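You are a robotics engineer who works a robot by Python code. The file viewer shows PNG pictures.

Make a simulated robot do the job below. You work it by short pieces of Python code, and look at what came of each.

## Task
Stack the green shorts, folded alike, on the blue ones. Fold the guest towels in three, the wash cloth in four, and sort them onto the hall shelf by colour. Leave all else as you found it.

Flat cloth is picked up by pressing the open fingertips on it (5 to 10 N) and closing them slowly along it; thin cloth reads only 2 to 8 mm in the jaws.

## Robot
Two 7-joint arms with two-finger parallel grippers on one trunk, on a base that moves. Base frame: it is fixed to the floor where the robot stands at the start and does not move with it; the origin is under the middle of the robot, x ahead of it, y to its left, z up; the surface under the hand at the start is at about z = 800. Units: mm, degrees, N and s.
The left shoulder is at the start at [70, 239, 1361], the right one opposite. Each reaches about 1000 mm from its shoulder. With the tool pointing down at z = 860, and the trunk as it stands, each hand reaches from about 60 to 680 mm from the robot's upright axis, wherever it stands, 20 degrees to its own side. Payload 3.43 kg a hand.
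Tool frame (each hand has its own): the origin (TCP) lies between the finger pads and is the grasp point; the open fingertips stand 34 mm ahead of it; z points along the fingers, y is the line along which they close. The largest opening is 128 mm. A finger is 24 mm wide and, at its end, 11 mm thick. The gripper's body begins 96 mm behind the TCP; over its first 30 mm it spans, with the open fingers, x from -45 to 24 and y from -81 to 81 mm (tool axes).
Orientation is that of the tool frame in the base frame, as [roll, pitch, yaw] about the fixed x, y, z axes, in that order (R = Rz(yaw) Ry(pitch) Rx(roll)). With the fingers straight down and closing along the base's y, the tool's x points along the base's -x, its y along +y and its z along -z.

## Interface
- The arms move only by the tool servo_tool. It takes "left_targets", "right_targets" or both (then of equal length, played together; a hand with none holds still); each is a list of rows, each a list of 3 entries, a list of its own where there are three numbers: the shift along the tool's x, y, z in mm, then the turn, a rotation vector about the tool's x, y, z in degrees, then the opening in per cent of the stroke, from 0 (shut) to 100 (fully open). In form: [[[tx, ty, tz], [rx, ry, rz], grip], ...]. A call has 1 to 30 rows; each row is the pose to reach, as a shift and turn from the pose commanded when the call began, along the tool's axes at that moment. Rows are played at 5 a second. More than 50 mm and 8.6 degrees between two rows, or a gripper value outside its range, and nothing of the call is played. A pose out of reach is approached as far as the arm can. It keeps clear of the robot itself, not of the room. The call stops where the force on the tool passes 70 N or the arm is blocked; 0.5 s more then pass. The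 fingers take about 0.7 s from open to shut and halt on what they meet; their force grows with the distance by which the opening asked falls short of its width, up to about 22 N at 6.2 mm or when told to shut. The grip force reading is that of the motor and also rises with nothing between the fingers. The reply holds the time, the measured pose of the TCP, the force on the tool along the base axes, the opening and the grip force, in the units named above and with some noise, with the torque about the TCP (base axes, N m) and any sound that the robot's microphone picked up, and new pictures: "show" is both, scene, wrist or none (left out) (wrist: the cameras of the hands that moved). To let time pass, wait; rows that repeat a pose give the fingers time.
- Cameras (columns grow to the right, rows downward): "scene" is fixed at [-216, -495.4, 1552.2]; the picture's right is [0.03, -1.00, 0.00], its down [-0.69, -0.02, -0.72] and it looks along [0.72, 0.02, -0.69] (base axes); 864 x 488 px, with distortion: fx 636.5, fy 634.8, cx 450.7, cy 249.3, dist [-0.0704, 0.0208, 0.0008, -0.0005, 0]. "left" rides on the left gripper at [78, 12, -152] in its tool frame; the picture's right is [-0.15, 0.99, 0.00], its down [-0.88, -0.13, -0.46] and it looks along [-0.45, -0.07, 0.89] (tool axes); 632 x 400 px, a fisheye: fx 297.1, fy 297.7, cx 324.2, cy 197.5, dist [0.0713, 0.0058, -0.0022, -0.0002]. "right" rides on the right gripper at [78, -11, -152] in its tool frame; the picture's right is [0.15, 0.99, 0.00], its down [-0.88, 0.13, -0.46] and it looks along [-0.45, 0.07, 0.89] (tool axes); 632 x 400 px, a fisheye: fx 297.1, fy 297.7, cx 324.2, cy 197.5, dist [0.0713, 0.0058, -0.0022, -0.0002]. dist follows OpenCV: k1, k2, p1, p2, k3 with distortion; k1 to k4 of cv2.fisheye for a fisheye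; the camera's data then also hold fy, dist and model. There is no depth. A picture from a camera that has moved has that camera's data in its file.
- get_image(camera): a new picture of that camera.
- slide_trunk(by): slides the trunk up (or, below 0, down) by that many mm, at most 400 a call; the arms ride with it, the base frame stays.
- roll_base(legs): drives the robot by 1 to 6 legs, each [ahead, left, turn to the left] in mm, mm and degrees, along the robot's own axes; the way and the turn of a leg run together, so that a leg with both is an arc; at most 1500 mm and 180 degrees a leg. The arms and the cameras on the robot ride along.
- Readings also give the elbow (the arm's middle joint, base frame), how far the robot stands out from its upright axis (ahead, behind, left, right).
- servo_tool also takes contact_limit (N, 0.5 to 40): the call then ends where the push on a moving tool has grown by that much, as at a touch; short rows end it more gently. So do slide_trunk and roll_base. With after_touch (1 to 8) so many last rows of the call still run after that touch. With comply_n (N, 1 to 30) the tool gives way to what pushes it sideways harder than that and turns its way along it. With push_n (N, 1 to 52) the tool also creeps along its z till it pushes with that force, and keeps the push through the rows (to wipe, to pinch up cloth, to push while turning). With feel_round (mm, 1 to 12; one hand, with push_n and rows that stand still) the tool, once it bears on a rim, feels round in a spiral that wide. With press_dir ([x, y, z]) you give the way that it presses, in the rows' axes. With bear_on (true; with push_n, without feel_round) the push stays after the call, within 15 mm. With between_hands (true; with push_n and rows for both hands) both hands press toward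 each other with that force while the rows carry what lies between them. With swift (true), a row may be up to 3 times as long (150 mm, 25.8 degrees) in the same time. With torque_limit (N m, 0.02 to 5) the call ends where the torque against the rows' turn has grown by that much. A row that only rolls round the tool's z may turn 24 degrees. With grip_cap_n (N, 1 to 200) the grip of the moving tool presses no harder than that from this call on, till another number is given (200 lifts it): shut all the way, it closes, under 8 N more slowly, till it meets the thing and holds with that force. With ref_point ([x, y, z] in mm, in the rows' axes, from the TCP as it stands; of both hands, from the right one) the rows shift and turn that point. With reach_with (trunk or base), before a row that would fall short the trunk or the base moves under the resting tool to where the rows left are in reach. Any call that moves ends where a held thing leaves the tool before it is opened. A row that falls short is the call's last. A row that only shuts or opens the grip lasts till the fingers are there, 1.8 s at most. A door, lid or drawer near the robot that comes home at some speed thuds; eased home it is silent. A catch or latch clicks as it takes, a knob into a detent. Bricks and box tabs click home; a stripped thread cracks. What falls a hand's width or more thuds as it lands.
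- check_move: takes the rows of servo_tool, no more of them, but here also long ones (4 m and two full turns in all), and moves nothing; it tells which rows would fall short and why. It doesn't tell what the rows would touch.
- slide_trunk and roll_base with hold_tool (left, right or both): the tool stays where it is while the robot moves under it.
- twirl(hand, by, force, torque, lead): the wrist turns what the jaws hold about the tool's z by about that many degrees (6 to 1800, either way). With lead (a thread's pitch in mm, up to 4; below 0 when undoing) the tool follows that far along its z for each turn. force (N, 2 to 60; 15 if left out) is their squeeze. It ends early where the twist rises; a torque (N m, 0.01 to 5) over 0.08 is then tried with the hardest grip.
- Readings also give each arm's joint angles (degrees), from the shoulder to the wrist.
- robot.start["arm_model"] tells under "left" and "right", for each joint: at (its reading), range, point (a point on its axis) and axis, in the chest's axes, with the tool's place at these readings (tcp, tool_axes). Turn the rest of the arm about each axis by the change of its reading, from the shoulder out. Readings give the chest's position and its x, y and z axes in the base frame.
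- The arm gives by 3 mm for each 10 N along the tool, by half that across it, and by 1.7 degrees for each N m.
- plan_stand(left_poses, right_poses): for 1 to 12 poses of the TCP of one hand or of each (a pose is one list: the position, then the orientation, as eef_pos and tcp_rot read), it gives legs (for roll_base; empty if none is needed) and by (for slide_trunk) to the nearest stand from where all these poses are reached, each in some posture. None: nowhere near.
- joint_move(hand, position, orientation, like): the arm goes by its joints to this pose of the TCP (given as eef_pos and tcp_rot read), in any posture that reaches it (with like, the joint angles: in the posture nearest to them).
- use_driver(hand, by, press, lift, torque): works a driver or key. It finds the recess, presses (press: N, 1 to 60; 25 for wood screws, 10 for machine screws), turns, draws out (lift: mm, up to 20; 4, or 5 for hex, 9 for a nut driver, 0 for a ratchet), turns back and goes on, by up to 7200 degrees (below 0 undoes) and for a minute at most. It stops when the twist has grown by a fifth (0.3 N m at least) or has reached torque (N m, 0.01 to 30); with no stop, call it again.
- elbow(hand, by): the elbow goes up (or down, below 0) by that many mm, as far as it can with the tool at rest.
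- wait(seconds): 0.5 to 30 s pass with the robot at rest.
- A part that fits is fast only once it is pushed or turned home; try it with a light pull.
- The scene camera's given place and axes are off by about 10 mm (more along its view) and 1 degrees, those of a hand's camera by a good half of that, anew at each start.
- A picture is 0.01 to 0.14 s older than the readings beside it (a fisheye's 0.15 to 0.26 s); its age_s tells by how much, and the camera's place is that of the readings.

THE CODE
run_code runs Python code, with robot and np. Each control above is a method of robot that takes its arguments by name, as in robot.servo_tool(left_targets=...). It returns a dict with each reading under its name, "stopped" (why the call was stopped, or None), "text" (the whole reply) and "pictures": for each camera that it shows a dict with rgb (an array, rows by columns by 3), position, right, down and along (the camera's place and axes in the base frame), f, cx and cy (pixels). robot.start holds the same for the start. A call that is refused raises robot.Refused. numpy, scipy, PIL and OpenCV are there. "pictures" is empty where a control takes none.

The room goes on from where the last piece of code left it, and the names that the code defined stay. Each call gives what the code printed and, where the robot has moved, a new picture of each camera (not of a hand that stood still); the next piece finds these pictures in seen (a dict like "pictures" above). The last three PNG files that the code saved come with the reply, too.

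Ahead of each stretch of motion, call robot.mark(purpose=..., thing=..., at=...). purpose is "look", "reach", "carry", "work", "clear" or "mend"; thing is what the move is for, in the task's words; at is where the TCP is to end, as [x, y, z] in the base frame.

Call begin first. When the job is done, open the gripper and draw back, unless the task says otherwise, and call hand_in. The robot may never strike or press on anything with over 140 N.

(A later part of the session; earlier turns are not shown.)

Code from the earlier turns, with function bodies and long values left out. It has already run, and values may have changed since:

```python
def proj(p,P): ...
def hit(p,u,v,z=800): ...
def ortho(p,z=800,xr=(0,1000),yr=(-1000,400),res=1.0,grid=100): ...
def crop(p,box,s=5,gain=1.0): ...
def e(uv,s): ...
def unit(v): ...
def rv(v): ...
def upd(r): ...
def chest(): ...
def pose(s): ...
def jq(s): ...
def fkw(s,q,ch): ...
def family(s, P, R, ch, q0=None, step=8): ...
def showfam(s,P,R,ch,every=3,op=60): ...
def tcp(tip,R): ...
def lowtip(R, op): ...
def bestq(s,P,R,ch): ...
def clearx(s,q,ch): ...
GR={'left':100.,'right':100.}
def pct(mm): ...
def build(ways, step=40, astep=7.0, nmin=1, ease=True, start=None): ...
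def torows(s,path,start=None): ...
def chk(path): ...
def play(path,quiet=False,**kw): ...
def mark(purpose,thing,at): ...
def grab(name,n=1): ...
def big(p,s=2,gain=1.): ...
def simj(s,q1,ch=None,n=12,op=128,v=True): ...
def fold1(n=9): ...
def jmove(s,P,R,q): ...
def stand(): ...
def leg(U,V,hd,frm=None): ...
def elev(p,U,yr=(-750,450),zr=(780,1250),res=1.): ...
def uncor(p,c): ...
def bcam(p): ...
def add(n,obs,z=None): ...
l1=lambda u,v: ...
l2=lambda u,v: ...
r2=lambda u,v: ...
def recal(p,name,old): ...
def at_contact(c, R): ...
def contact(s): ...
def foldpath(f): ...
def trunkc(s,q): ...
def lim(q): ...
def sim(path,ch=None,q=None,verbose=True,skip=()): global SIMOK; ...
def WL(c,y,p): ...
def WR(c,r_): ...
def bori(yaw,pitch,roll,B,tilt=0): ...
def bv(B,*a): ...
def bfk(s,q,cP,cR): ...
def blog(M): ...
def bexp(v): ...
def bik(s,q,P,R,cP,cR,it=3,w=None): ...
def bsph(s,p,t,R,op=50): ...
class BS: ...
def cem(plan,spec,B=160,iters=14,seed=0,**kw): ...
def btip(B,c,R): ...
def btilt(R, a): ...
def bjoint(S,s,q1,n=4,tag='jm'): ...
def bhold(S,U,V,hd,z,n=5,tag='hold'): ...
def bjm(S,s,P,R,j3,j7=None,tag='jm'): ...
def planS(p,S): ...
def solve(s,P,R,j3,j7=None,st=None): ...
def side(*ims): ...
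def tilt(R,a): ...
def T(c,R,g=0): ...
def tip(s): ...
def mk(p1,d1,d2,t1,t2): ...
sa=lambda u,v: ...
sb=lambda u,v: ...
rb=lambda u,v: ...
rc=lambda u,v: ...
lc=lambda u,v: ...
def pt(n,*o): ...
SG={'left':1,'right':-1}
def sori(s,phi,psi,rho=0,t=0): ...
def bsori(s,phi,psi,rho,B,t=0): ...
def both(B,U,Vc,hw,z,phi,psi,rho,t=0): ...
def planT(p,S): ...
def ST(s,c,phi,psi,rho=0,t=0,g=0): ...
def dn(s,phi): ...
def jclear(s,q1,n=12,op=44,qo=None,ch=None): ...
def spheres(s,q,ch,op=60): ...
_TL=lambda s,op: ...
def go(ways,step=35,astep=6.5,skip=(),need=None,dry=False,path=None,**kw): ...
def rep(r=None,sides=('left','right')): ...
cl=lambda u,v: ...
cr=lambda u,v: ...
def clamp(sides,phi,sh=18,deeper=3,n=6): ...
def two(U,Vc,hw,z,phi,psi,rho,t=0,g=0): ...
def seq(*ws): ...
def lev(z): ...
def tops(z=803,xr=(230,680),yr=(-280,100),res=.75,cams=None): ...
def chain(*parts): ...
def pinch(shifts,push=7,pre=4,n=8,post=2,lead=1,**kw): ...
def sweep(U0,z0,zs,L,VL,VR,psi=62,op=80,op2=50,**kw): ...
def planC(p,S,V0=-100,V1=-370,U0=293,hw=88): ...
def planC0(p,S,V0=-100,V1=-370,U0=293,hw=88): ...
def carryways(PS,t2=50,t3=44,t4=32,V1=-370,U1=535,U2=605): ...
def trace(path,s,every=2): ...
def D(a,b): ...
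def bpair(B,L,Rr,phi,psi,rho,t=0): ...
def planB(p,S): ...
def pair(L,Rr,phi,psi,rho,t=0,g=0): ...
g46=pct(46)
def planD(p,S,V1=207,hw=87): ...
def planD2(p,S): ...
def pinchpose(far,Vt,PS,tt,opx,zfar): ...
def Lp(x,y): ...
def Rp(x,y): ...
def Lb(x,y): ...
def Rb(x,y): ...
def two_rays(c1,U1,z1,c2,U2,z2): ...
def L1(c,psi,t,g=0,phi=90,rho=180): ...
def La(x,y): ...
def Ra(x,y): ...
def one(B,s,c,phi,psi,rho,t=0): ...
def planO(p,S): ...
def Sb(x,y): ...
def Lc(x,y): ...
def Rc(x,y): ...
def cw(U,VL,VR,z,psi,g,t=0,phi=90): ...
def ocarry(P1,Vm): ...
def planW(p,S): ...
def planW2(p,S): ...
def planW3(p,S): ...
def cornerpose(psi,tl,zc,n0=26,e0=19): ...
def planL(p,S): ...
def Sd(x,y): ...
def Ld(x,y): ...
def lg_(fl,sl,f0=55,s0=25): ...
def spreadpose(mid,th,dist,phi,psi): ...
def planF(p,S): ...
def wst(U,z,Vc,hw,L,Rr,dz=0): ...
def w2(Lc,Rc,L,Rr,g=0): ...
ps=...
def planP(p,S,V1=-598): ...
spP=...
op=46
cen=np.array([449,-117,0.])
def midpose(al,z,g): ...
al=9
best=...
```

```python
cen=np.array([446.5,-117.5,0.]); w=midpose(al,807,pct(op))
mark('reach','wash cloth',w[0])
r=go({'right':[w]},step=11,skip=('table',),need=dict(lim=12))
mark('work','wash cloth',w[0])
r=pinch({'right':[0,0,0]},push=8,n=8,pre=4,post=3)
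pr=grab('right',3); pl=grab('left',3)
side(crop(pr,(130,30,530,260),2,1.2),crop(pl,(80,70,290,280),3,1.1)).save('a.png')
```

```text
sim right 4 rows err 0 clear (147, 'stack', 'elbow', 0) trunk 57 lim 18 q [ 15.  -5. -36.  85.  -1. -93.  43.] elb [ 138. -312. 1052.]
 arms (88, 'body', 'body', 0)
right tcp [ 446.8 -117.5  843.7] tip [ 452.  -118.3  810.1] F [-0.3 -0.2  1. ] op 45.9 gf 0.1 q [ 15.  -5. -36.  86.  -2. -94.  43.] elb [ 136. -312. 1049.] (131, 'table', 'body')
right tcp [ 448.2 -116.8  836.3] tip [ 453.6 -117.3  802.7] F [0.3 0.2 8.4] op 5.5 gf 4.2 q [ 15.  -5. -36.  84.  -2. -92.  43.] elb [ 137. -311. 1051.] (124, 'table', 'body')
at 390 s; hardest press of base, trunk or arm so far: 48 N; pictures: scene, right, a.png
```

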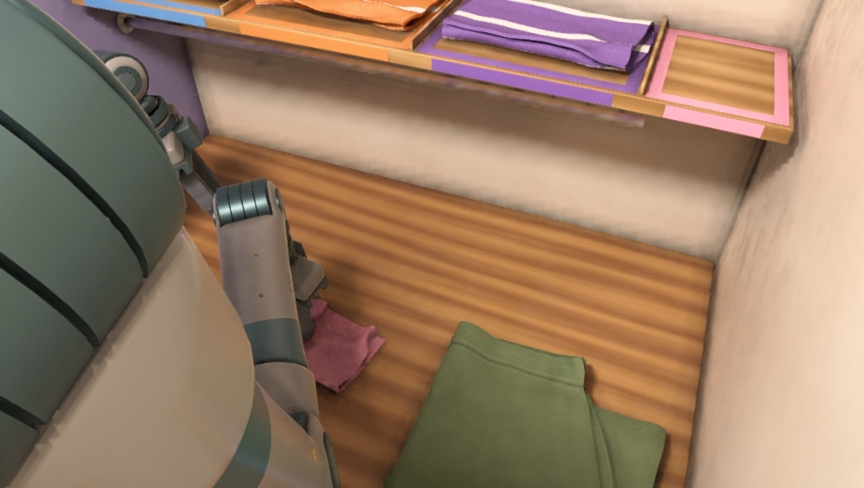

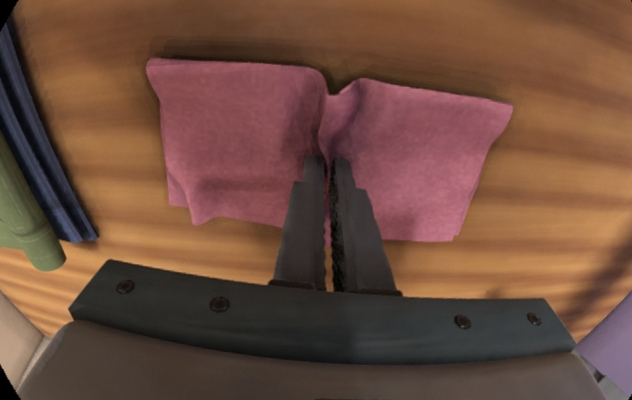

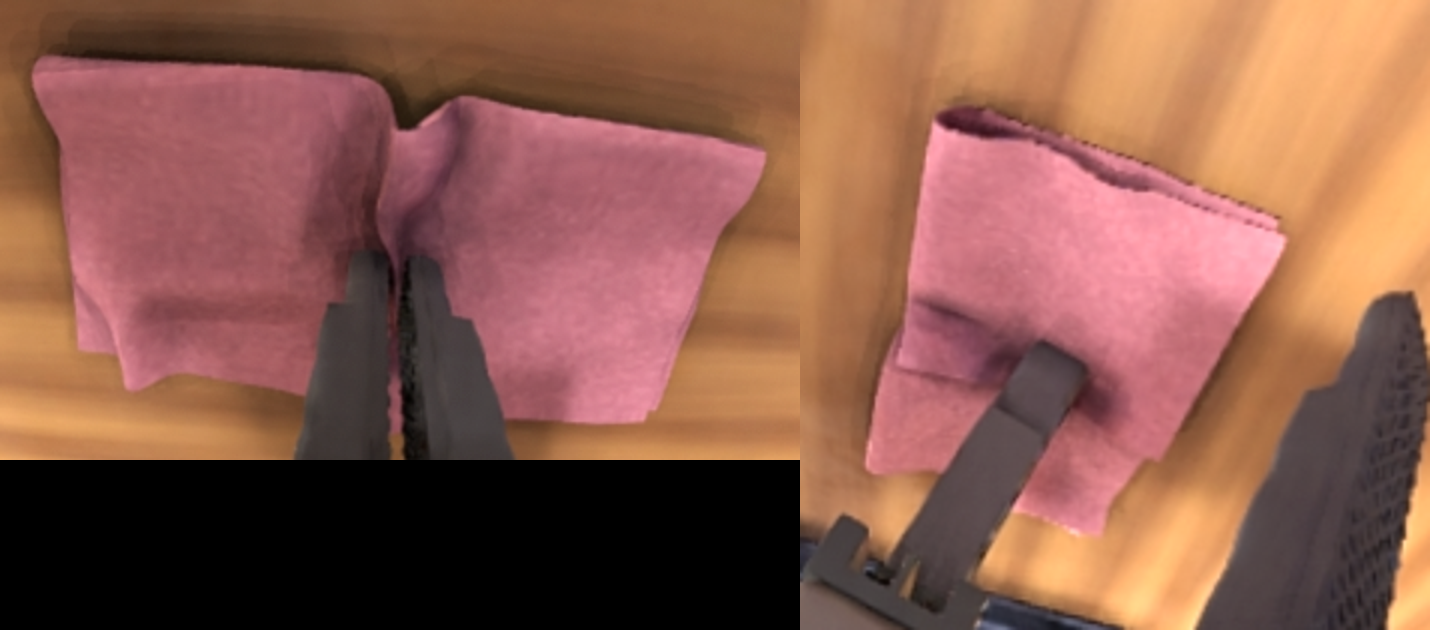

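```python
V1=-598; A9=99
def R1(c,t,g=0,psi=A9): return ST('right',c,90,psi,180,t,g)
wa=[ST('right',[458,-122,880],-8,81,0,3),ST('right',[510,-190,965],-22,81,0,20)]
wb=[R1([585,-400,1120],48),R1([590,-560,1300],66),R1([700,-595,1335],66),R1([808,V1,1312],60)]
wc=[R1([775,V1,1280],55),R1([742,V1,1252],50),R1([714,V1,1226],46),R1([694,V1,1206],43)]
p=chain(({'right':wa},dict(step=30)),({'right':wb},dict(step=40)),({'right':wc},dict(step=18))); sim(p,skip=('shelf',)); trace(p,'right',3)
mark('work','wash cloth',wa[-1][0])
r=go({'right':wa},step=26,need=dict(lim=12))
ps=grab('scene',2); pr=grab('right',2); pl=grab('left',2)
side(crop(ps,(280,170,460,350),4,1.1),big(pl,1)).save('a.png')
```

```text
sim right 42 rows err 0 clear (36, 'back', 'finger', 31) trunk 57 lim 12 q [ 40.  13.  16. 100.   5. -98.  75.] elb [ 293. -471. 1157.]
 arms (89, 'body', 'body', 1)
0 [ 454. -118.  818.] [ 15.  -5. -35.  86.  -2. -94.  43.] 18
3 [ 462. -126.  896.] [  15.   -5.  -35.   99.   -5. -103.   45.] 12
6 [ 501. -178.  957.] [  14.   -2.  -32.  109.  -10. -101.   50.] 14
9 [ 526. -212.  975.] [ 13.  -1. -27. 112. -11. -97.  56.] 18
12 [ 555. -265. 1009.] [ 12.  -2. -17. 116. -12. -93.  65.] 21
15 [ 575. -325. 1057.] [ 13.  -4.  -8. 120. -12. -91.  74.] 19
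18 [ 585. -392. 1113.] [ 16.  -6.   2. 125. -12. -92.  82.] 17
21 [ 588. -474. 1198.] [ 21.   0.  12. 131.  -2. -95.  80.] 13
24 [ 590. -552. 1291.] [ 28.   8.  22. 132.  10. -97.  78.] 12
27 [ 675. -592. 1333.] [ 39.  11.  21. 116.  10. -91.  77.] 24
30 [ 789. -598. 1319.] [ 49.  12.  16.  91.   5. -81.  76.] 34
33 [ 790. -598. 1294.] [ 49.  12.  15.  89.   5. -82.  76.] 33
36 [ 751. -598. 1259.] [ 45.  12.  16.  94.   5. -89.  76.] 26
39 [ 712. -598. 1224.] [ 42.  13.  16.  98.   5. -96.  76.] 19
 sim right 9 rows err 0 clear (133, 'table', 'body', 0) trunk 57 lim 12 q [  14.   -1.  -31.  110.  -11. -100.   51.] elb [ 134. -345. 1048.]
 arms (89, 'body', 'body', 1)
right tcp [ 493.2 -187.8  993. ] tip [ 509.1 -189.8  963. ] F [-0.4 -0.3  0. ] op 2.4 gf 21.6 q [  14.   -1.  -32.  111.  -12. -101.   51.] elb [ 132. -345. 1044.] (145, 'stack', 'elbow')
at 393 s; hardest press of base, trunk or arm so far: 48 N; pictures: scene, right, a.png
```

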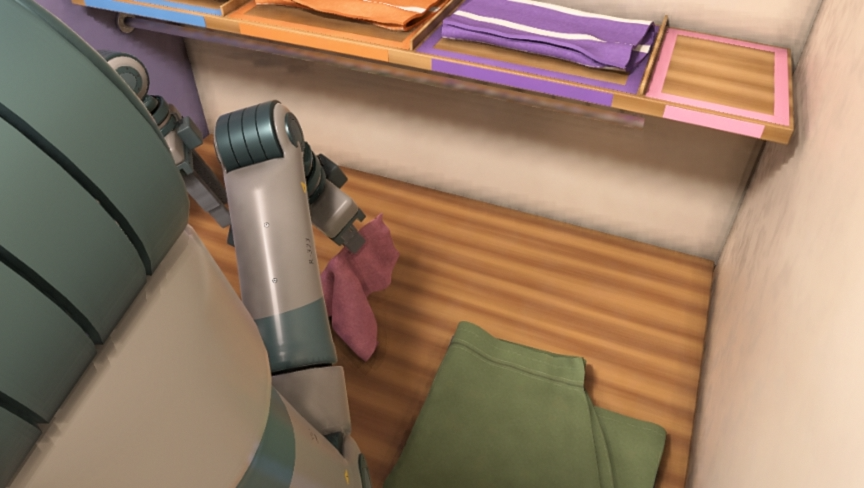

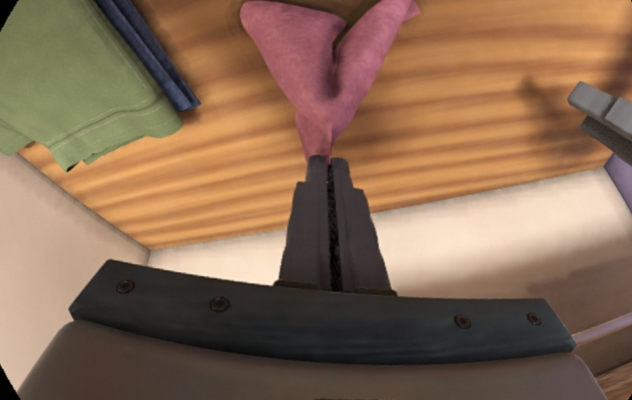

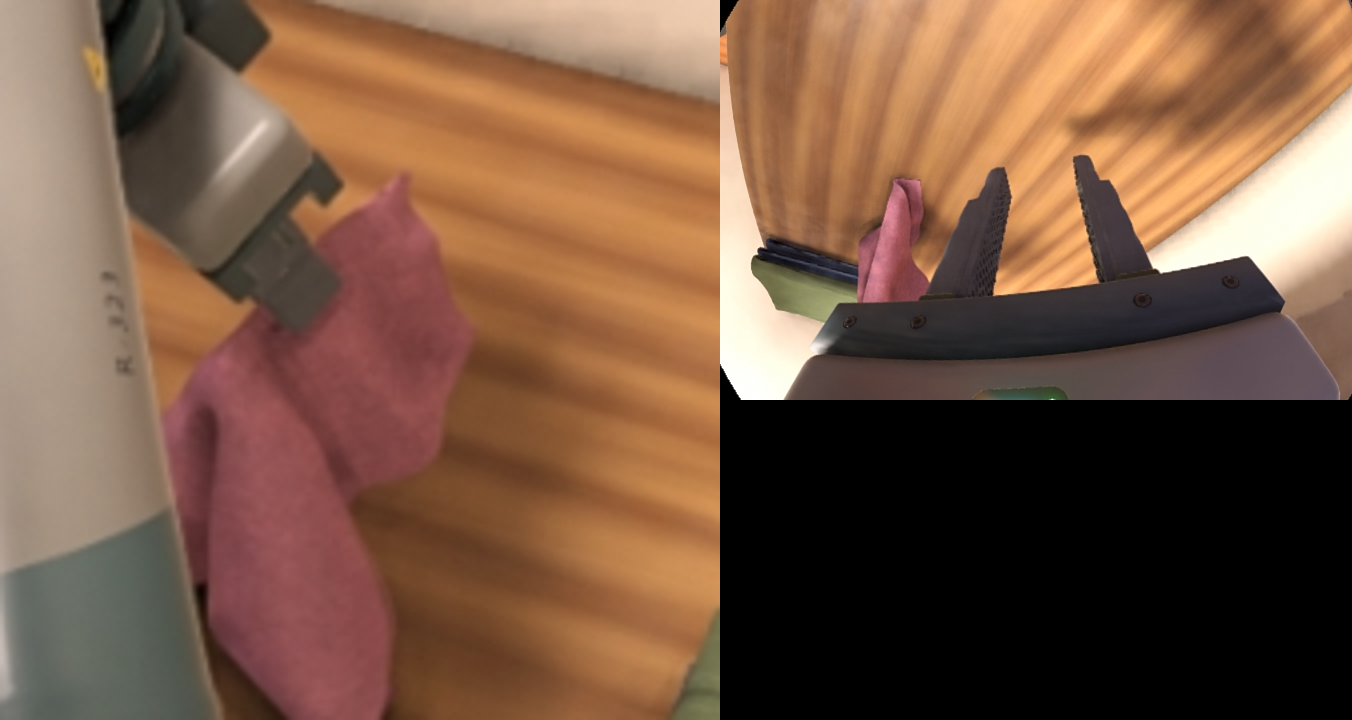

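```python
ps=grab('scene',4); pr=grab('right',4); pl=grab('left',4)
crop(ps,(300,200,420,375),6,1.5).save('a.png')
side(crop(pr,(225,0,435,180),4,1.4),crop(pl,(125,165,225,310),5,1.3)).save('b.png')
```

```text
at 393 s; hardest press of base, trunk or arm so far: 48 N; pictures: a.png, b.png
```

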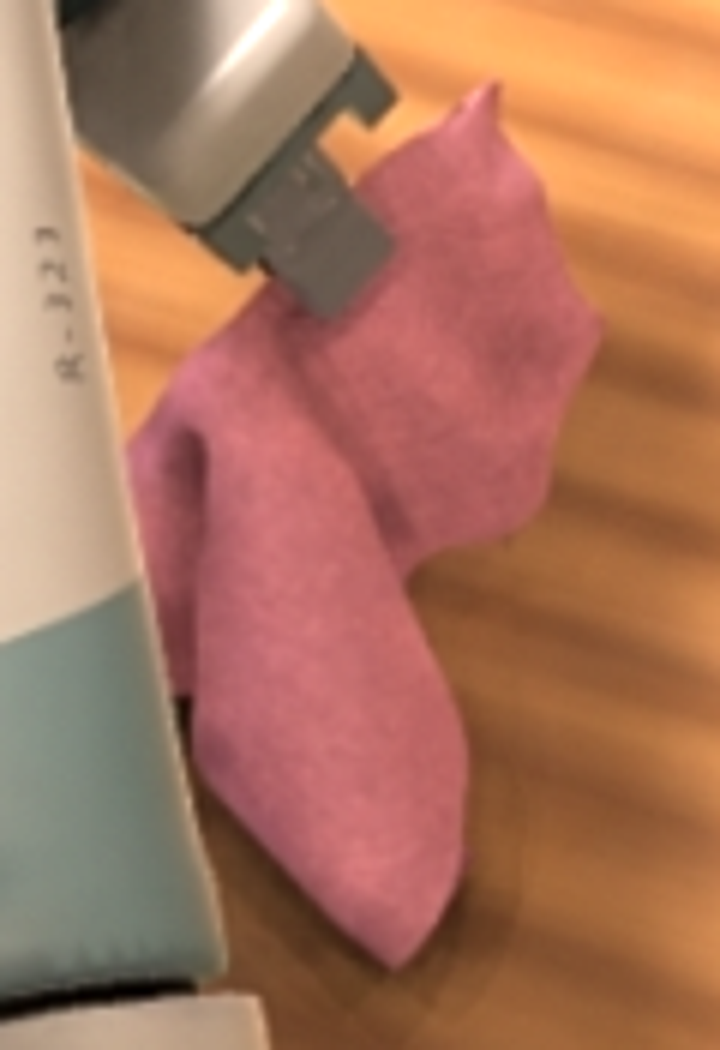

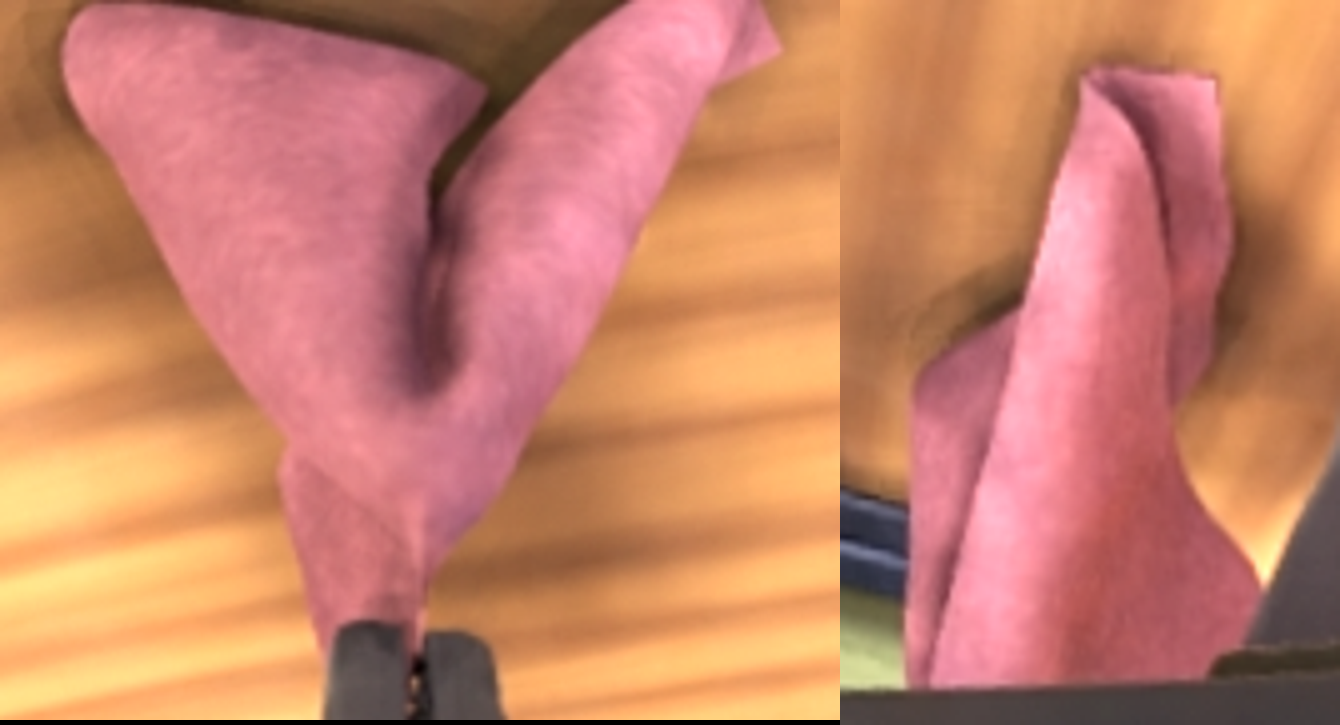

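```python
def Sa(x,y): return (ps,)+tuple(e((x,y),6)+[300,200])
def Rq(x,y): return (pr,)+tuple(e((x,y),4)+[225,0])
def Lq(x,y): return (pl,)+tuple(e((x-840,y),5)+[125,165])
pt('D',Lq(1217,75),Rq(780,48)); print('D table',hit(*Lq(1217,75),801).round(),'lobe L',hit(*Lq(1085,75),803).round())
pt('lobe R tip',Sa(397,968),Rq(70,25)); pt('lobe R inner',Sa(197,760),Rq(487,92))
print(hit(*Sa(397,968),803).round(),hit(*Sa(197,760),803).round(),hit(*Rq(487,92),803).round(),hit(*Rq(70,25),803).round(),hit(*Sa(467,860),803).round())
pt('far lobe corner',Sa(545,510),Rq(283,470))
```

```text
D [490. -79. 798.] 0.1
D table [490. -76. 801.] lobe L [461. -89. 803.]
lobe R tip [ 432. -236.  818.] 3.1
lobe R inner [ 483. -153.  801.] 2.0
[ 439. -229.  803.] [ 480. -153.  803.] [ 484. -153.  803.] [ 439. -242.  803.] [ 475. -231.  803.]
far lobe corner [ 543. -223.  857.] 1.3
at 393 s; hardest press of base, trunk or arm so far: 48 N; pictures: none, as the robot has not moved
```

```python
for psi_,tt_,Ue in((75,10,280),(65,10,280),(62,0,285)):
    wr=[ST('right',[420,-180,945],-45,86,0,12),ST('right',[330,-170,885],90,(psi_+90)/2,180,tt_),ST('right',[Ue,-165,828],90,psi_,180,tt_)]
    p=build({'right':wr},step=26,astep=7.5); print(psi_,tt_); sim(p)
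```

```text
75 10
 sim right 14 rows err 0 clear (131, 'table', 'body', 13) trunk -124 lim 3 q [-20. -18.  -7. 118.  -4. -90.  88.] elb [-103. -234. 1061.]
 arms (158, 'body', 'body', 0)
65 10
 sim right 14 rows err 0 clear (105, 'stack', 'body', 13) trunk -123 lim 2 q [-19. -18.   1. 117.  10. -91.  81.] elb [ -98. -239. 1058.]
 arms (158, 'body', 'body', 0)
62 0
 sim right 15 rows err 0 clear (98, 'stack', 'body', 14) trunk -119 lim 1 q [ -11.  -21.    7.  112.    9. -103.   81.] elb [ -45. -219. 1055.]
 arms (158, 'body', 'body', 0)
at 393 s; hardest press of base, trunk or arm so far: 48 N; pictures: none, as the robot has not moved
```

```python
fam=family('right',*pose('right'),chest(),q0=jq('right'))
ch=chest(); cur=fkw('right',jq('right'),ch)[0][3]; print(cur.round())
wr=[ST('right',[420,-182,945],-45,88,0,10),ST('right',[335,-175,885],90,74,180,10),ST('right',[285,-170,828],90,62,180,8)]
p=build({'right':wr},step=26,astep=7.5)
for q_ in fam:
    q_=q_ if isinstance(q_,np.ndarray) else q_[0]; el=fkw('right',q_,ch)[0][3]
    if -540<el[1]<cur[1] and el[2]<1130:
        qq=sim(p,q={'right':q_},verbose=False); print(el.round(),SIMOK['clear'],SIMOK['trunk'],SIMOK['lim'],qq['right'].round())
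```

```text
[ 132. -342. 1046.]
[ 133. -343. 1047.] 95 -122 1 [-16. -19.   5. 116.  13. -95.  79.]
[ 148. -366. 1051.] 95 -126 1 [-16. -20.   6. 116.  12. -95.  78.]
[ 163. -387. 1057.] 95 -103 0 [-16. -16.   2. 116.  14. -94.  82.]
[ 178. -407. 1065.] 95 -102 0 [-17. -16.   2. 116.  14. -94.  82.]
[ 194. -425. 1075.] 95 41 0 [-14.   5. -17. 116.  25. -85. 107.]
[ 210. -442. 1086.] 95 69 1 [-12.   9. -21. 116.  27. -82. 112.]
[ 226. -457. 1099.] 95 69 1 [-12.   9. -21. 116.  27. -82. 112.]
[ 243. -470. 1114.] 95 88 2 [-10.  14. -26. 116.  29. -79. 118.]
[ 259. -481. 1129.] 95 106 4 [ -7.  19. -32. 116.  30. -76. 124.]
at 393 s; hardest press of base, trunk or arm so far: 48 N; pictures: none, as the robot has not moved
```

```python
def planR(p,S):
    B=S.B
    S.go(3,'a',right=one(B,'right',(430,p['Va'],p['za']),p['fa'],p['sa'],180,p['ta']))
    S.go(3,'b',right=one(B,'right',(345,p['Vb'],p['zb']),p['fb'],p['sb'],180,p['tb']))
    S.go(2,'c',right=one(B,'right',(285,p['Vc'],830),p['fc'],p['sc'],180,p['tc']))
    S.go(2,'d',right=one(B,'right',(330,p['Vc']-30,900),p['fc'],p['sc'],180,p['tc']))
    S.go(3,'e',right=one(B,'right',(480,-225,850),90,62,180,0))
    S.cost+=abs(p['Vc']+165)*.01+abs(p['Vb']+170)*.005+abs(p['Va']+180)*.005
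spR=dict(Va=(-230,-170),za=(915,960),fa=(100,165),sa=(50,100),ta=(5,45),Vb=(-230,-160),zb=(860,910),fb=(80,150),sb=(45,90),tb=(0,45),Vc=(-230,-150),fc=(75,140),sc=(45,80),tc=(0,40))
BS.NEED.update(arm=45,lim=14,trunk=35)
bp=cem(planR,spR,B=200,iters=18,seed=1)
```

```text
score 0.33 {'Va': -180, 'za': 916, 'fa': 165, 'sa': 91, 'ta': 43, 'Vb': -169, 'zb': 861, 'fb': 97, 'sb': 49, 'tb': 43, 'Vc': -165, 'fc': 126, 'sc': 45, 'tc': 29}
a       l q[ 20  14 -12  92  30 -93 -35] e[ 182  212 1074] a56 h75 t139 l22 | r q[ -3   8 -42 118 -26 -77  57] e[   6 -406 1028] a198 h158 t68 l26 aa201 r14
b       l q[ 20  14 -12  92  30 -93 -35] e[ 182  212 1074] a56 h75 t139 l22 | r q[-18  15 -18 113  43 -49  75] e[ -93 -465 1050] a136 h52 t97 l30 aa314 r14
c       l q[ 20  14 -12  92  30 -93 -35] e[ 182  212 1074] a56 h75 t139 l22 | r q[ -4  20 -29 110  46 -78  77] e[   4 -499 1048] a105 h64 t120 l33 aa296 r14
d       l q[ 20  14 -12  92  30 -93 -35] e[ 182  212 1074] a56 h75 t139 l22 | r q[  2  23 -25 116  52 -87  81] e[  50 -520 1058] a84 h115 t136 l28 aa296 r14
e       l q[ 20  14 -12  92  30 -93 -35] e[ 182  212 1074] a56 h75 t139 l22 | r q[ 16  12 -18  88  43 -91 110] e[ 156 -443 1061] a132 h87 t119 l24 aa260 r14
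{'arm': 56, 'hand': 52, 'trunk': 68, 'lim': 21, 'arms': 164, 'reach': 15}
at 393 s; hardest press of base, trunk or arm so far: 48 N; pictures: none, as the robot has not moved
```

```python
wr=[ST('right',[430,-180,920],160,90,180,41),ST('right',[345,-169,863],108,52,180,41),ST('right',[287,-165,830],120,46,180,29)]
p=build({'right':wr},step=24,astep=7); sim(p)
if SIMOK['clear']>=25 and SIMOK['lim']>=13 and SIMOK['trunk']>=35:
    mark('mend','wash cloth',wr[-1][0])
    r=go(None,path=p)
    ps=grab('scene',3); pr=grab('right',3); pl=grab('left',3)
    tops(803,(220,600),(-320,20),.7)
```

```text
sim right 17 rows err 0 clear (57, 'stack', 'body', 16) trunk 60 lim 17 q [-10.  12. -19. 111.  42. -80.  72.] elb [ -40. -451. 1036.]
 arms (158, 'body', 'body', 0)
 sim right 17 rows err 0 clear (57, 'stack', 'body', 16) trunk 60 lim 17 q [-10.  12. -19. 111.  42. -80.  72.] elb [ -40. -451. 1036.]
 arms (158, 'body', 'body', 0)
right tcp [ 286.1 -186.1  856.6] tip [ 287.8 -165.7  829.4] F [ 0.5 -0.3  0.5] op 2.4 gf 21.7 q [-10.  12. -20. 111.  41. -80.  72.] elb [ -41. -453. 1035.] (59, 'stack', 'body')
at 397 s; hardest press of base, trunk or arm so far: 48 N; pictures: scene, right, a.png
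```

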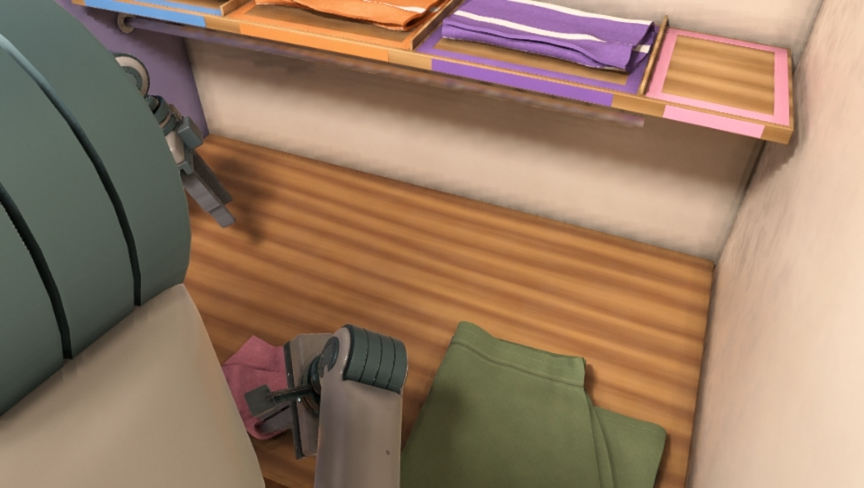

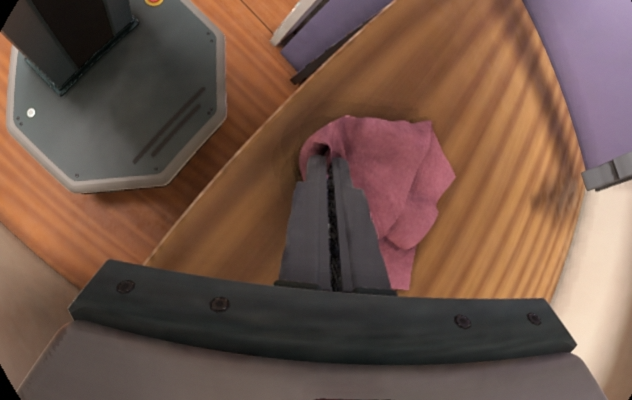

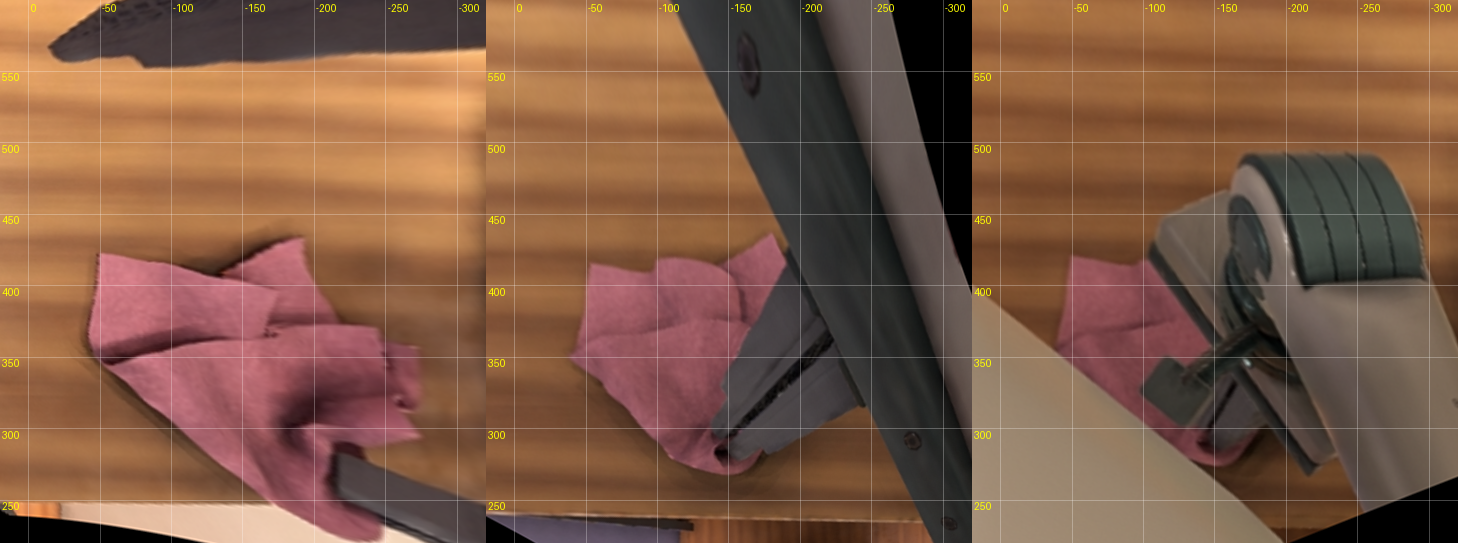

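```python
pl=grab('left',6); pr=grab('right',6)
c_=proj(pl,[380,-130,803]); print(c_)
x0,y0=int(c_[0])-60,int(c_[1])-60
side(crop(pl,(x0,y0,x0+120,y0+120),7,1.25),crop(pr,(340,105,470,300),5,1.4)).save('a.png')
tops(803,(280,480),(-260,0),.37,cams=(pl,pr)); import shutil; shutil.copy('a.png','b.png')
side(crop(pl,(x0,y0,x0+120,y0+120),7,1.25),crop(pr,(340,105,470,300),5,1.4)).save('a.png')
```

```text
[107.581589   177.53910029]
at 397 s; hardest press of base, trunk or arm so far: 48 N; pictures: b.png, a.png
```

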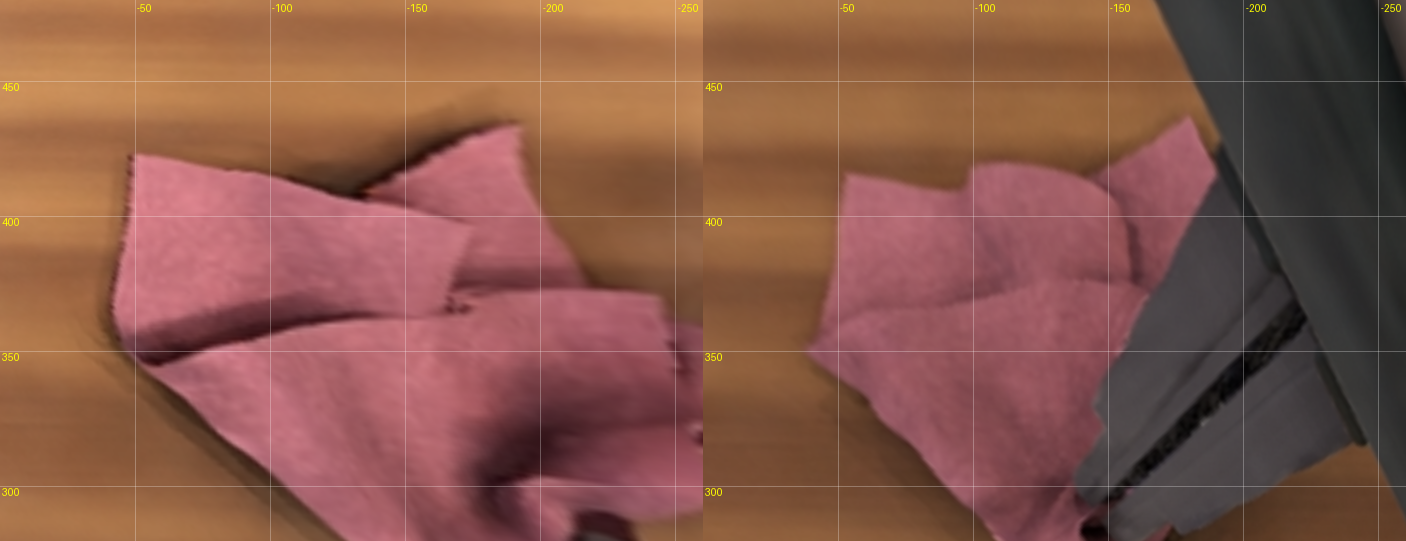

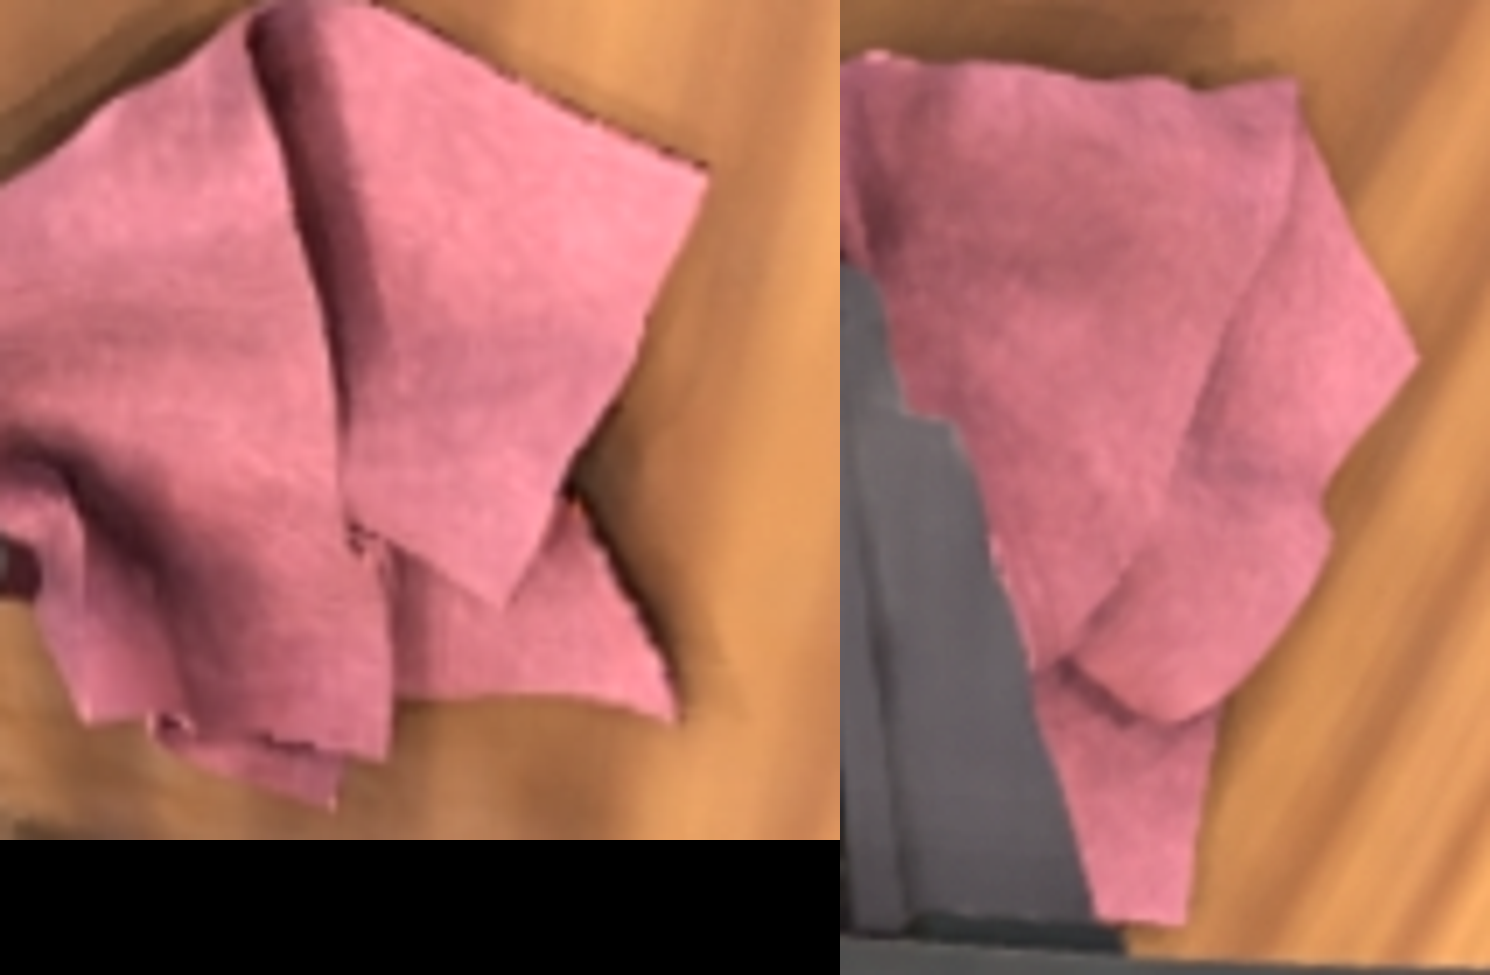

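```python
op=34
def cpose(s,corner,along,inward,z,psi,rho,n0=27,e0=17,tl=-2,g=None):
    along=unit(np.array([*along,0.])); inward=unit(np.array([*inward,0.]))
    yaw=np.degrees(np.arctan2(along[1],along[0])); phi=-SG[s]*yaw
    R=sori(s,phi,psi,rho); R=rv(np.cross([0,0,1.],-inward)*-tl)@R
    c=np.array([*corner,z],float)+along*e0+inward*(n0-op/2)
    return (at_contact(c,R),R,pct(op) if g is None else g)
CD=dict(corner=(420,-51),along=(-.13,-.99),inward=(-.99,.13)); CB=dict(corner=(434,-184),along=(-.46,.89),inward=(-.89,-.46))
hl=cpose('left',z=832,psi=68,rho=0,**CD); hr=cpose('right',z=836,psi=60,rho=180,**CB)
for h in(hl,hr):
    Pw,Rw,_=h; print([(Pw+Rw@[0,y,34]).round(1) for y in(-17,17)])
P,R=pose('right'); Pl,Rl=pose('left')
p=chain(({'right':[(P,R,pct(22))],'left':[(Pl+[-3,-3,0],Rl,g46)]},dict(nmin=3,ease=False)),
 ({'right':[ST('right',[300,-185,880],120,48,180,26,pct(op)),ST('right',[385,-185,880],118,56,180,10,pct(op)),hr],'left':[ST('left',[520,35,892],62,70,0,0,pct(40)),ST('left',[460,-25,868],82,68,0,0,pct(op)),hl]},dict(step=26,astep=7))); sim(p)
```

```text
[array([389.7, -75.4, 837.1]), array([423.4, -79.8, 835.9])]
[array([ 397.6, -172. ,  842.6]), array([ 427.8, -156.4,  841.4])]
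 sim right 13 rows err 0 clear (57, 'stack', 'body', 0) trunk 92 lim 12 q [  18.    5.  -21.   83.   41. -102.   90.] elb [ 164. -394. 1058.]
 sim left 13 rows err 0 clear (59, 'casing', 'elbow', 6) trunk 122 lim 21 q [ 15.  13. -31.  95.  39. -93. -63.] elb [ 136.  189. 1053.]
 arms (58, 'finger', 'finger', 12)
at 397 s; hardest press of base, trunk or arm so far: 48 N; pictures: none, as the robot has not moved
```

```python
mark('mend','wash cloth',hr[0])
r=go(None,path=p,need=dict(lim=11))
pl=grab('left',4); pr=grab('right',4)
tops(803,(260,500),(-300,0),.42,cams=(pl,pr))
```

```text
sim right 13 rows err 0 clear (57, 'stack', 'body', 0) trunk 92 lim 12 q [  18.    5.  -21.   83.   41. -102.   90.] elb [ 164. -394. 1058.]
 sim left 13 rows err 0 clear (59, 'casing', 'elbow', 6) trunk 122 lim 21 q [ 15.  13. -31.  95.  39. -93. -63.] elb [ 136.  189. 1053.]
 arms (58, 'finger', 'finger', 12)
right tcp [ 421.4 -180.4  870.5] tip [ 412.6 -165.7  841.1] F [-0.3 -0.4  0.3] op 33.5 gf 0.1 q [  18.    5.  -21.   84.   41. -103.   90.] elb [ 162. -397. 1053.] (111, 'stack', 'body')
left tcp [409.2 -65.4 868.5] tip [406.6 -78.  837. ] F [-0.3  0.1 -0.1] op 34.6 gf 0.0 q [ 14.  13. -30.  96.  39. -93. -63.] elb [ 130.  188. 1053.] (79, 'casing', 'elbow')
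at 401 s; hardest press of base, trunk or arm so far: 48 N; pictures: scene, right, left, a.png
```

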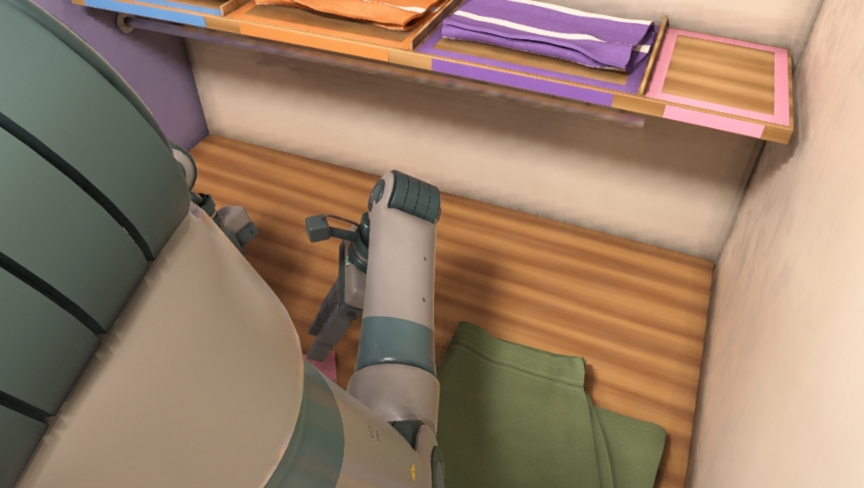

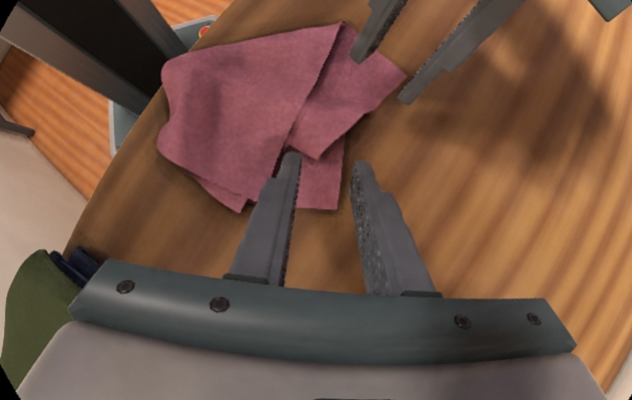

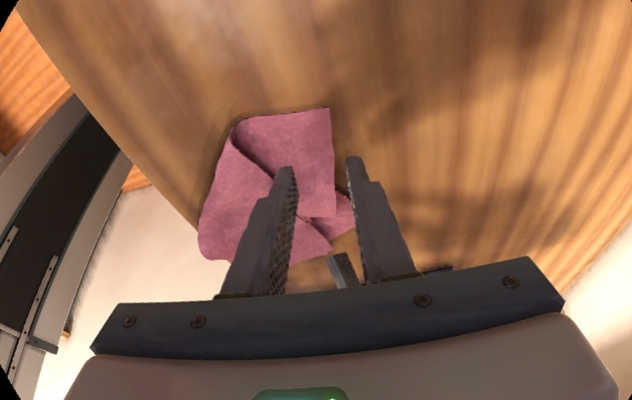

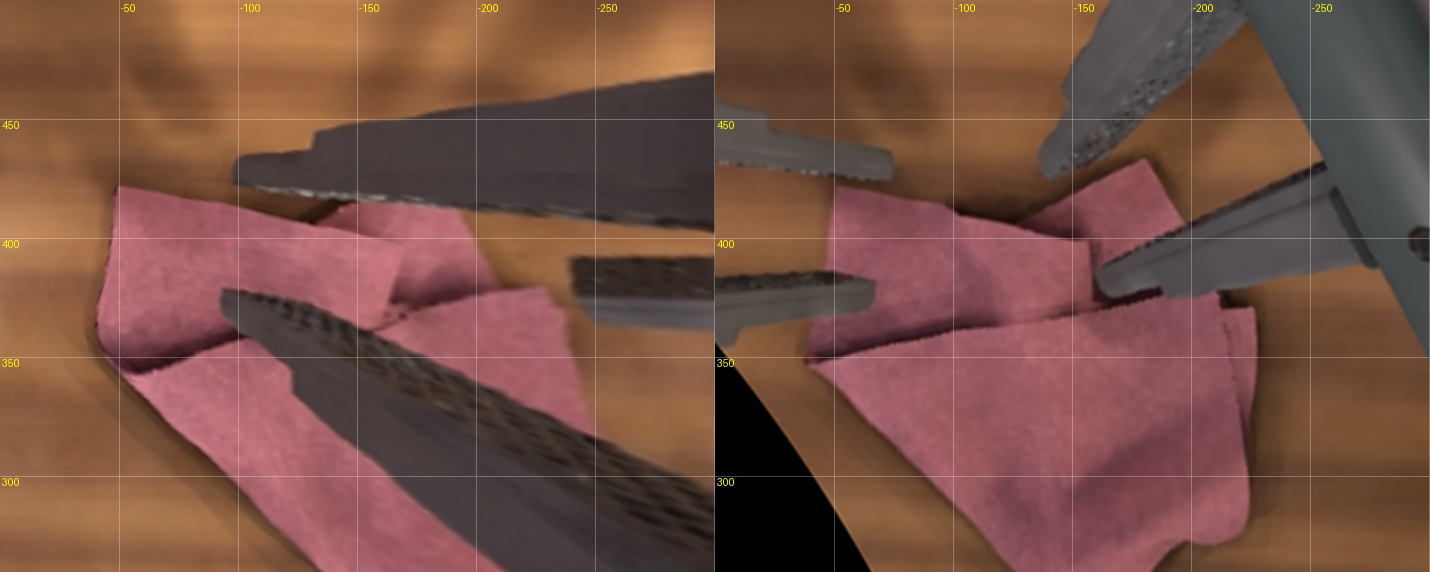

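```python
import inspect
pl=grab('left',3);pr=grab('right',3);ps=grab('scene',3)
rep()
print(tip('left'),tip('right'),contact('left'),contact('right'),GR,op)
tops(z=803,xr=(230,560),yr=(-280,40),res=.6)
from PIL import Image
side(Image.fromarray(pl['rgb'].astype('uint8')),Image.fromarray(pr['rgb'].astype('uint8'))).save('b.png')
Image.fromarray(ps['rgb'].astype('uint8')).save('c.png')
```

```text
left tcp [409.2 -65.4 868.5] tip [406.6 -78.  837. ] F [-0.3  0.1 -0.1] op 34.6 gf 0.0 q [ 14.  13. -30.  96.  39. -93. -63.] elb [ 130.  188. 1053.] (79, 'casing', 'elbow')
right tcp [ 421.4 -180.4  870.5] tip [ 412.6 -165.7  841.1] F [-0.3 -0.4  0.3] op 33.5 gf 0.1 q [  18.    5.  -21.   84.   41. -103.   90.] elb [ 162. -397. 1053.] (111, 'stack', 'body')
[406.62561868 -78.04810735 837.0377071 ] [ 412.56857216 -165.71740209  841.11065378] [407.9026218  -67.01129187 832.50361766] [ 417.1684562  -175.0245602   835.09252494] {'left': np.float64(26.5625), 'right': np.float64(26.5625)} 34
at 401 s; hardest press of base, trunk or arm so far: 48 N; pictures: a.png, b.png, c.png
```

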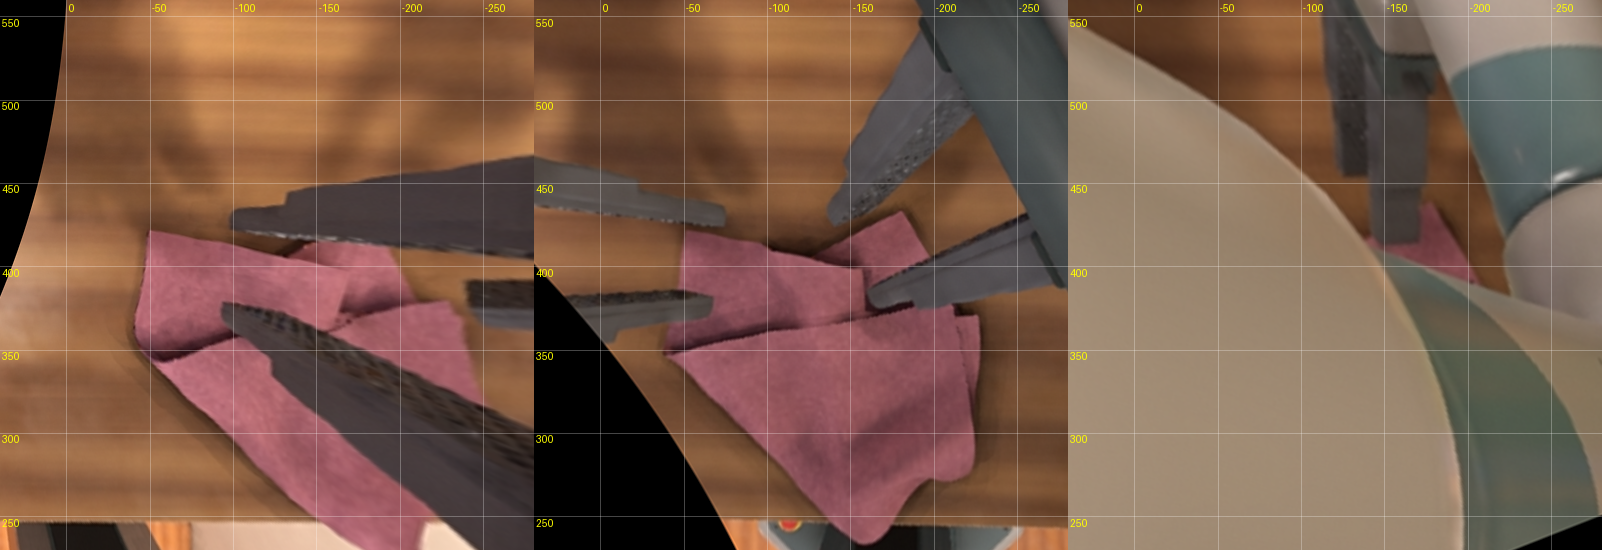

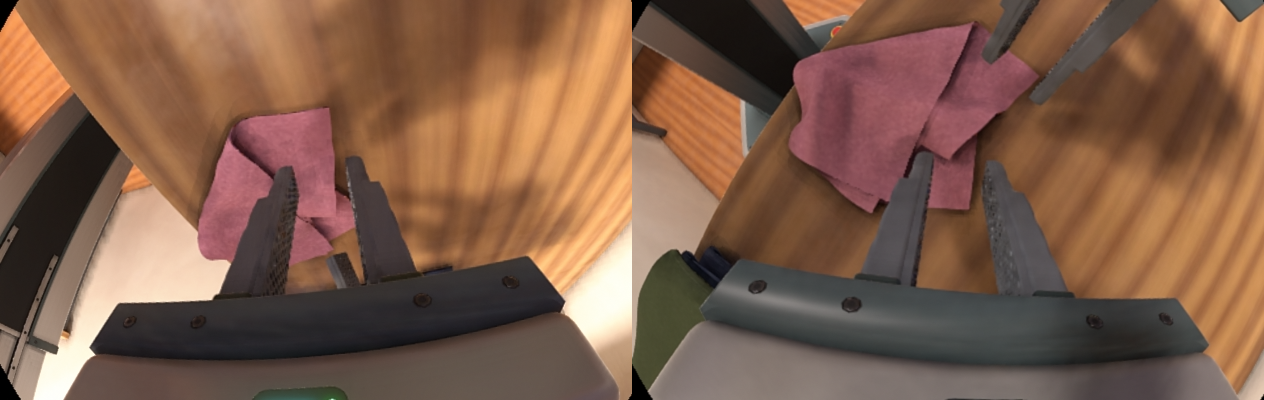

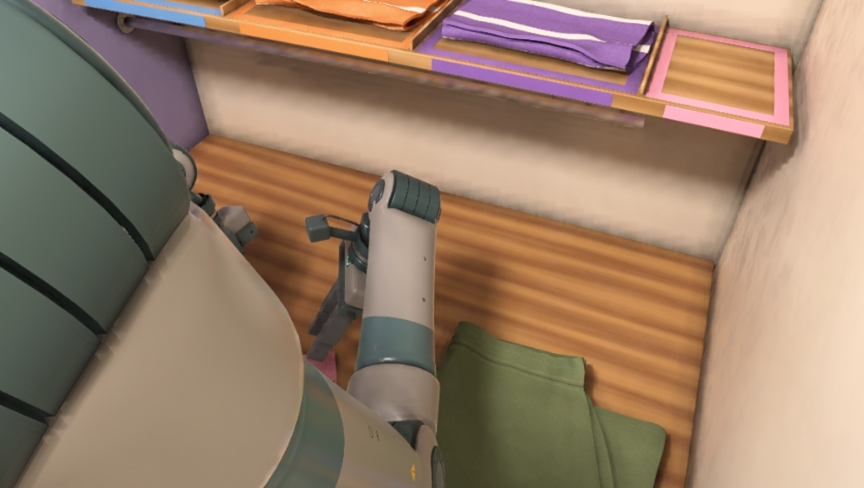

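```python
a=Image.fromarray(pr['rgb'].astype('uint8')).crop((140,0,440,240)).resize((1050,840),Image.BICUBIC)
b=Image.fromarray(pl['rgb'].astype('uint8')).crop((180,80,400,320)).resize((770,840),Image.BICUBIC)
side(b,a).save('b.png')
```

```text
at 401 s; hardest press of base, trunk or arm so far: 48 N; pictures: b.png
```

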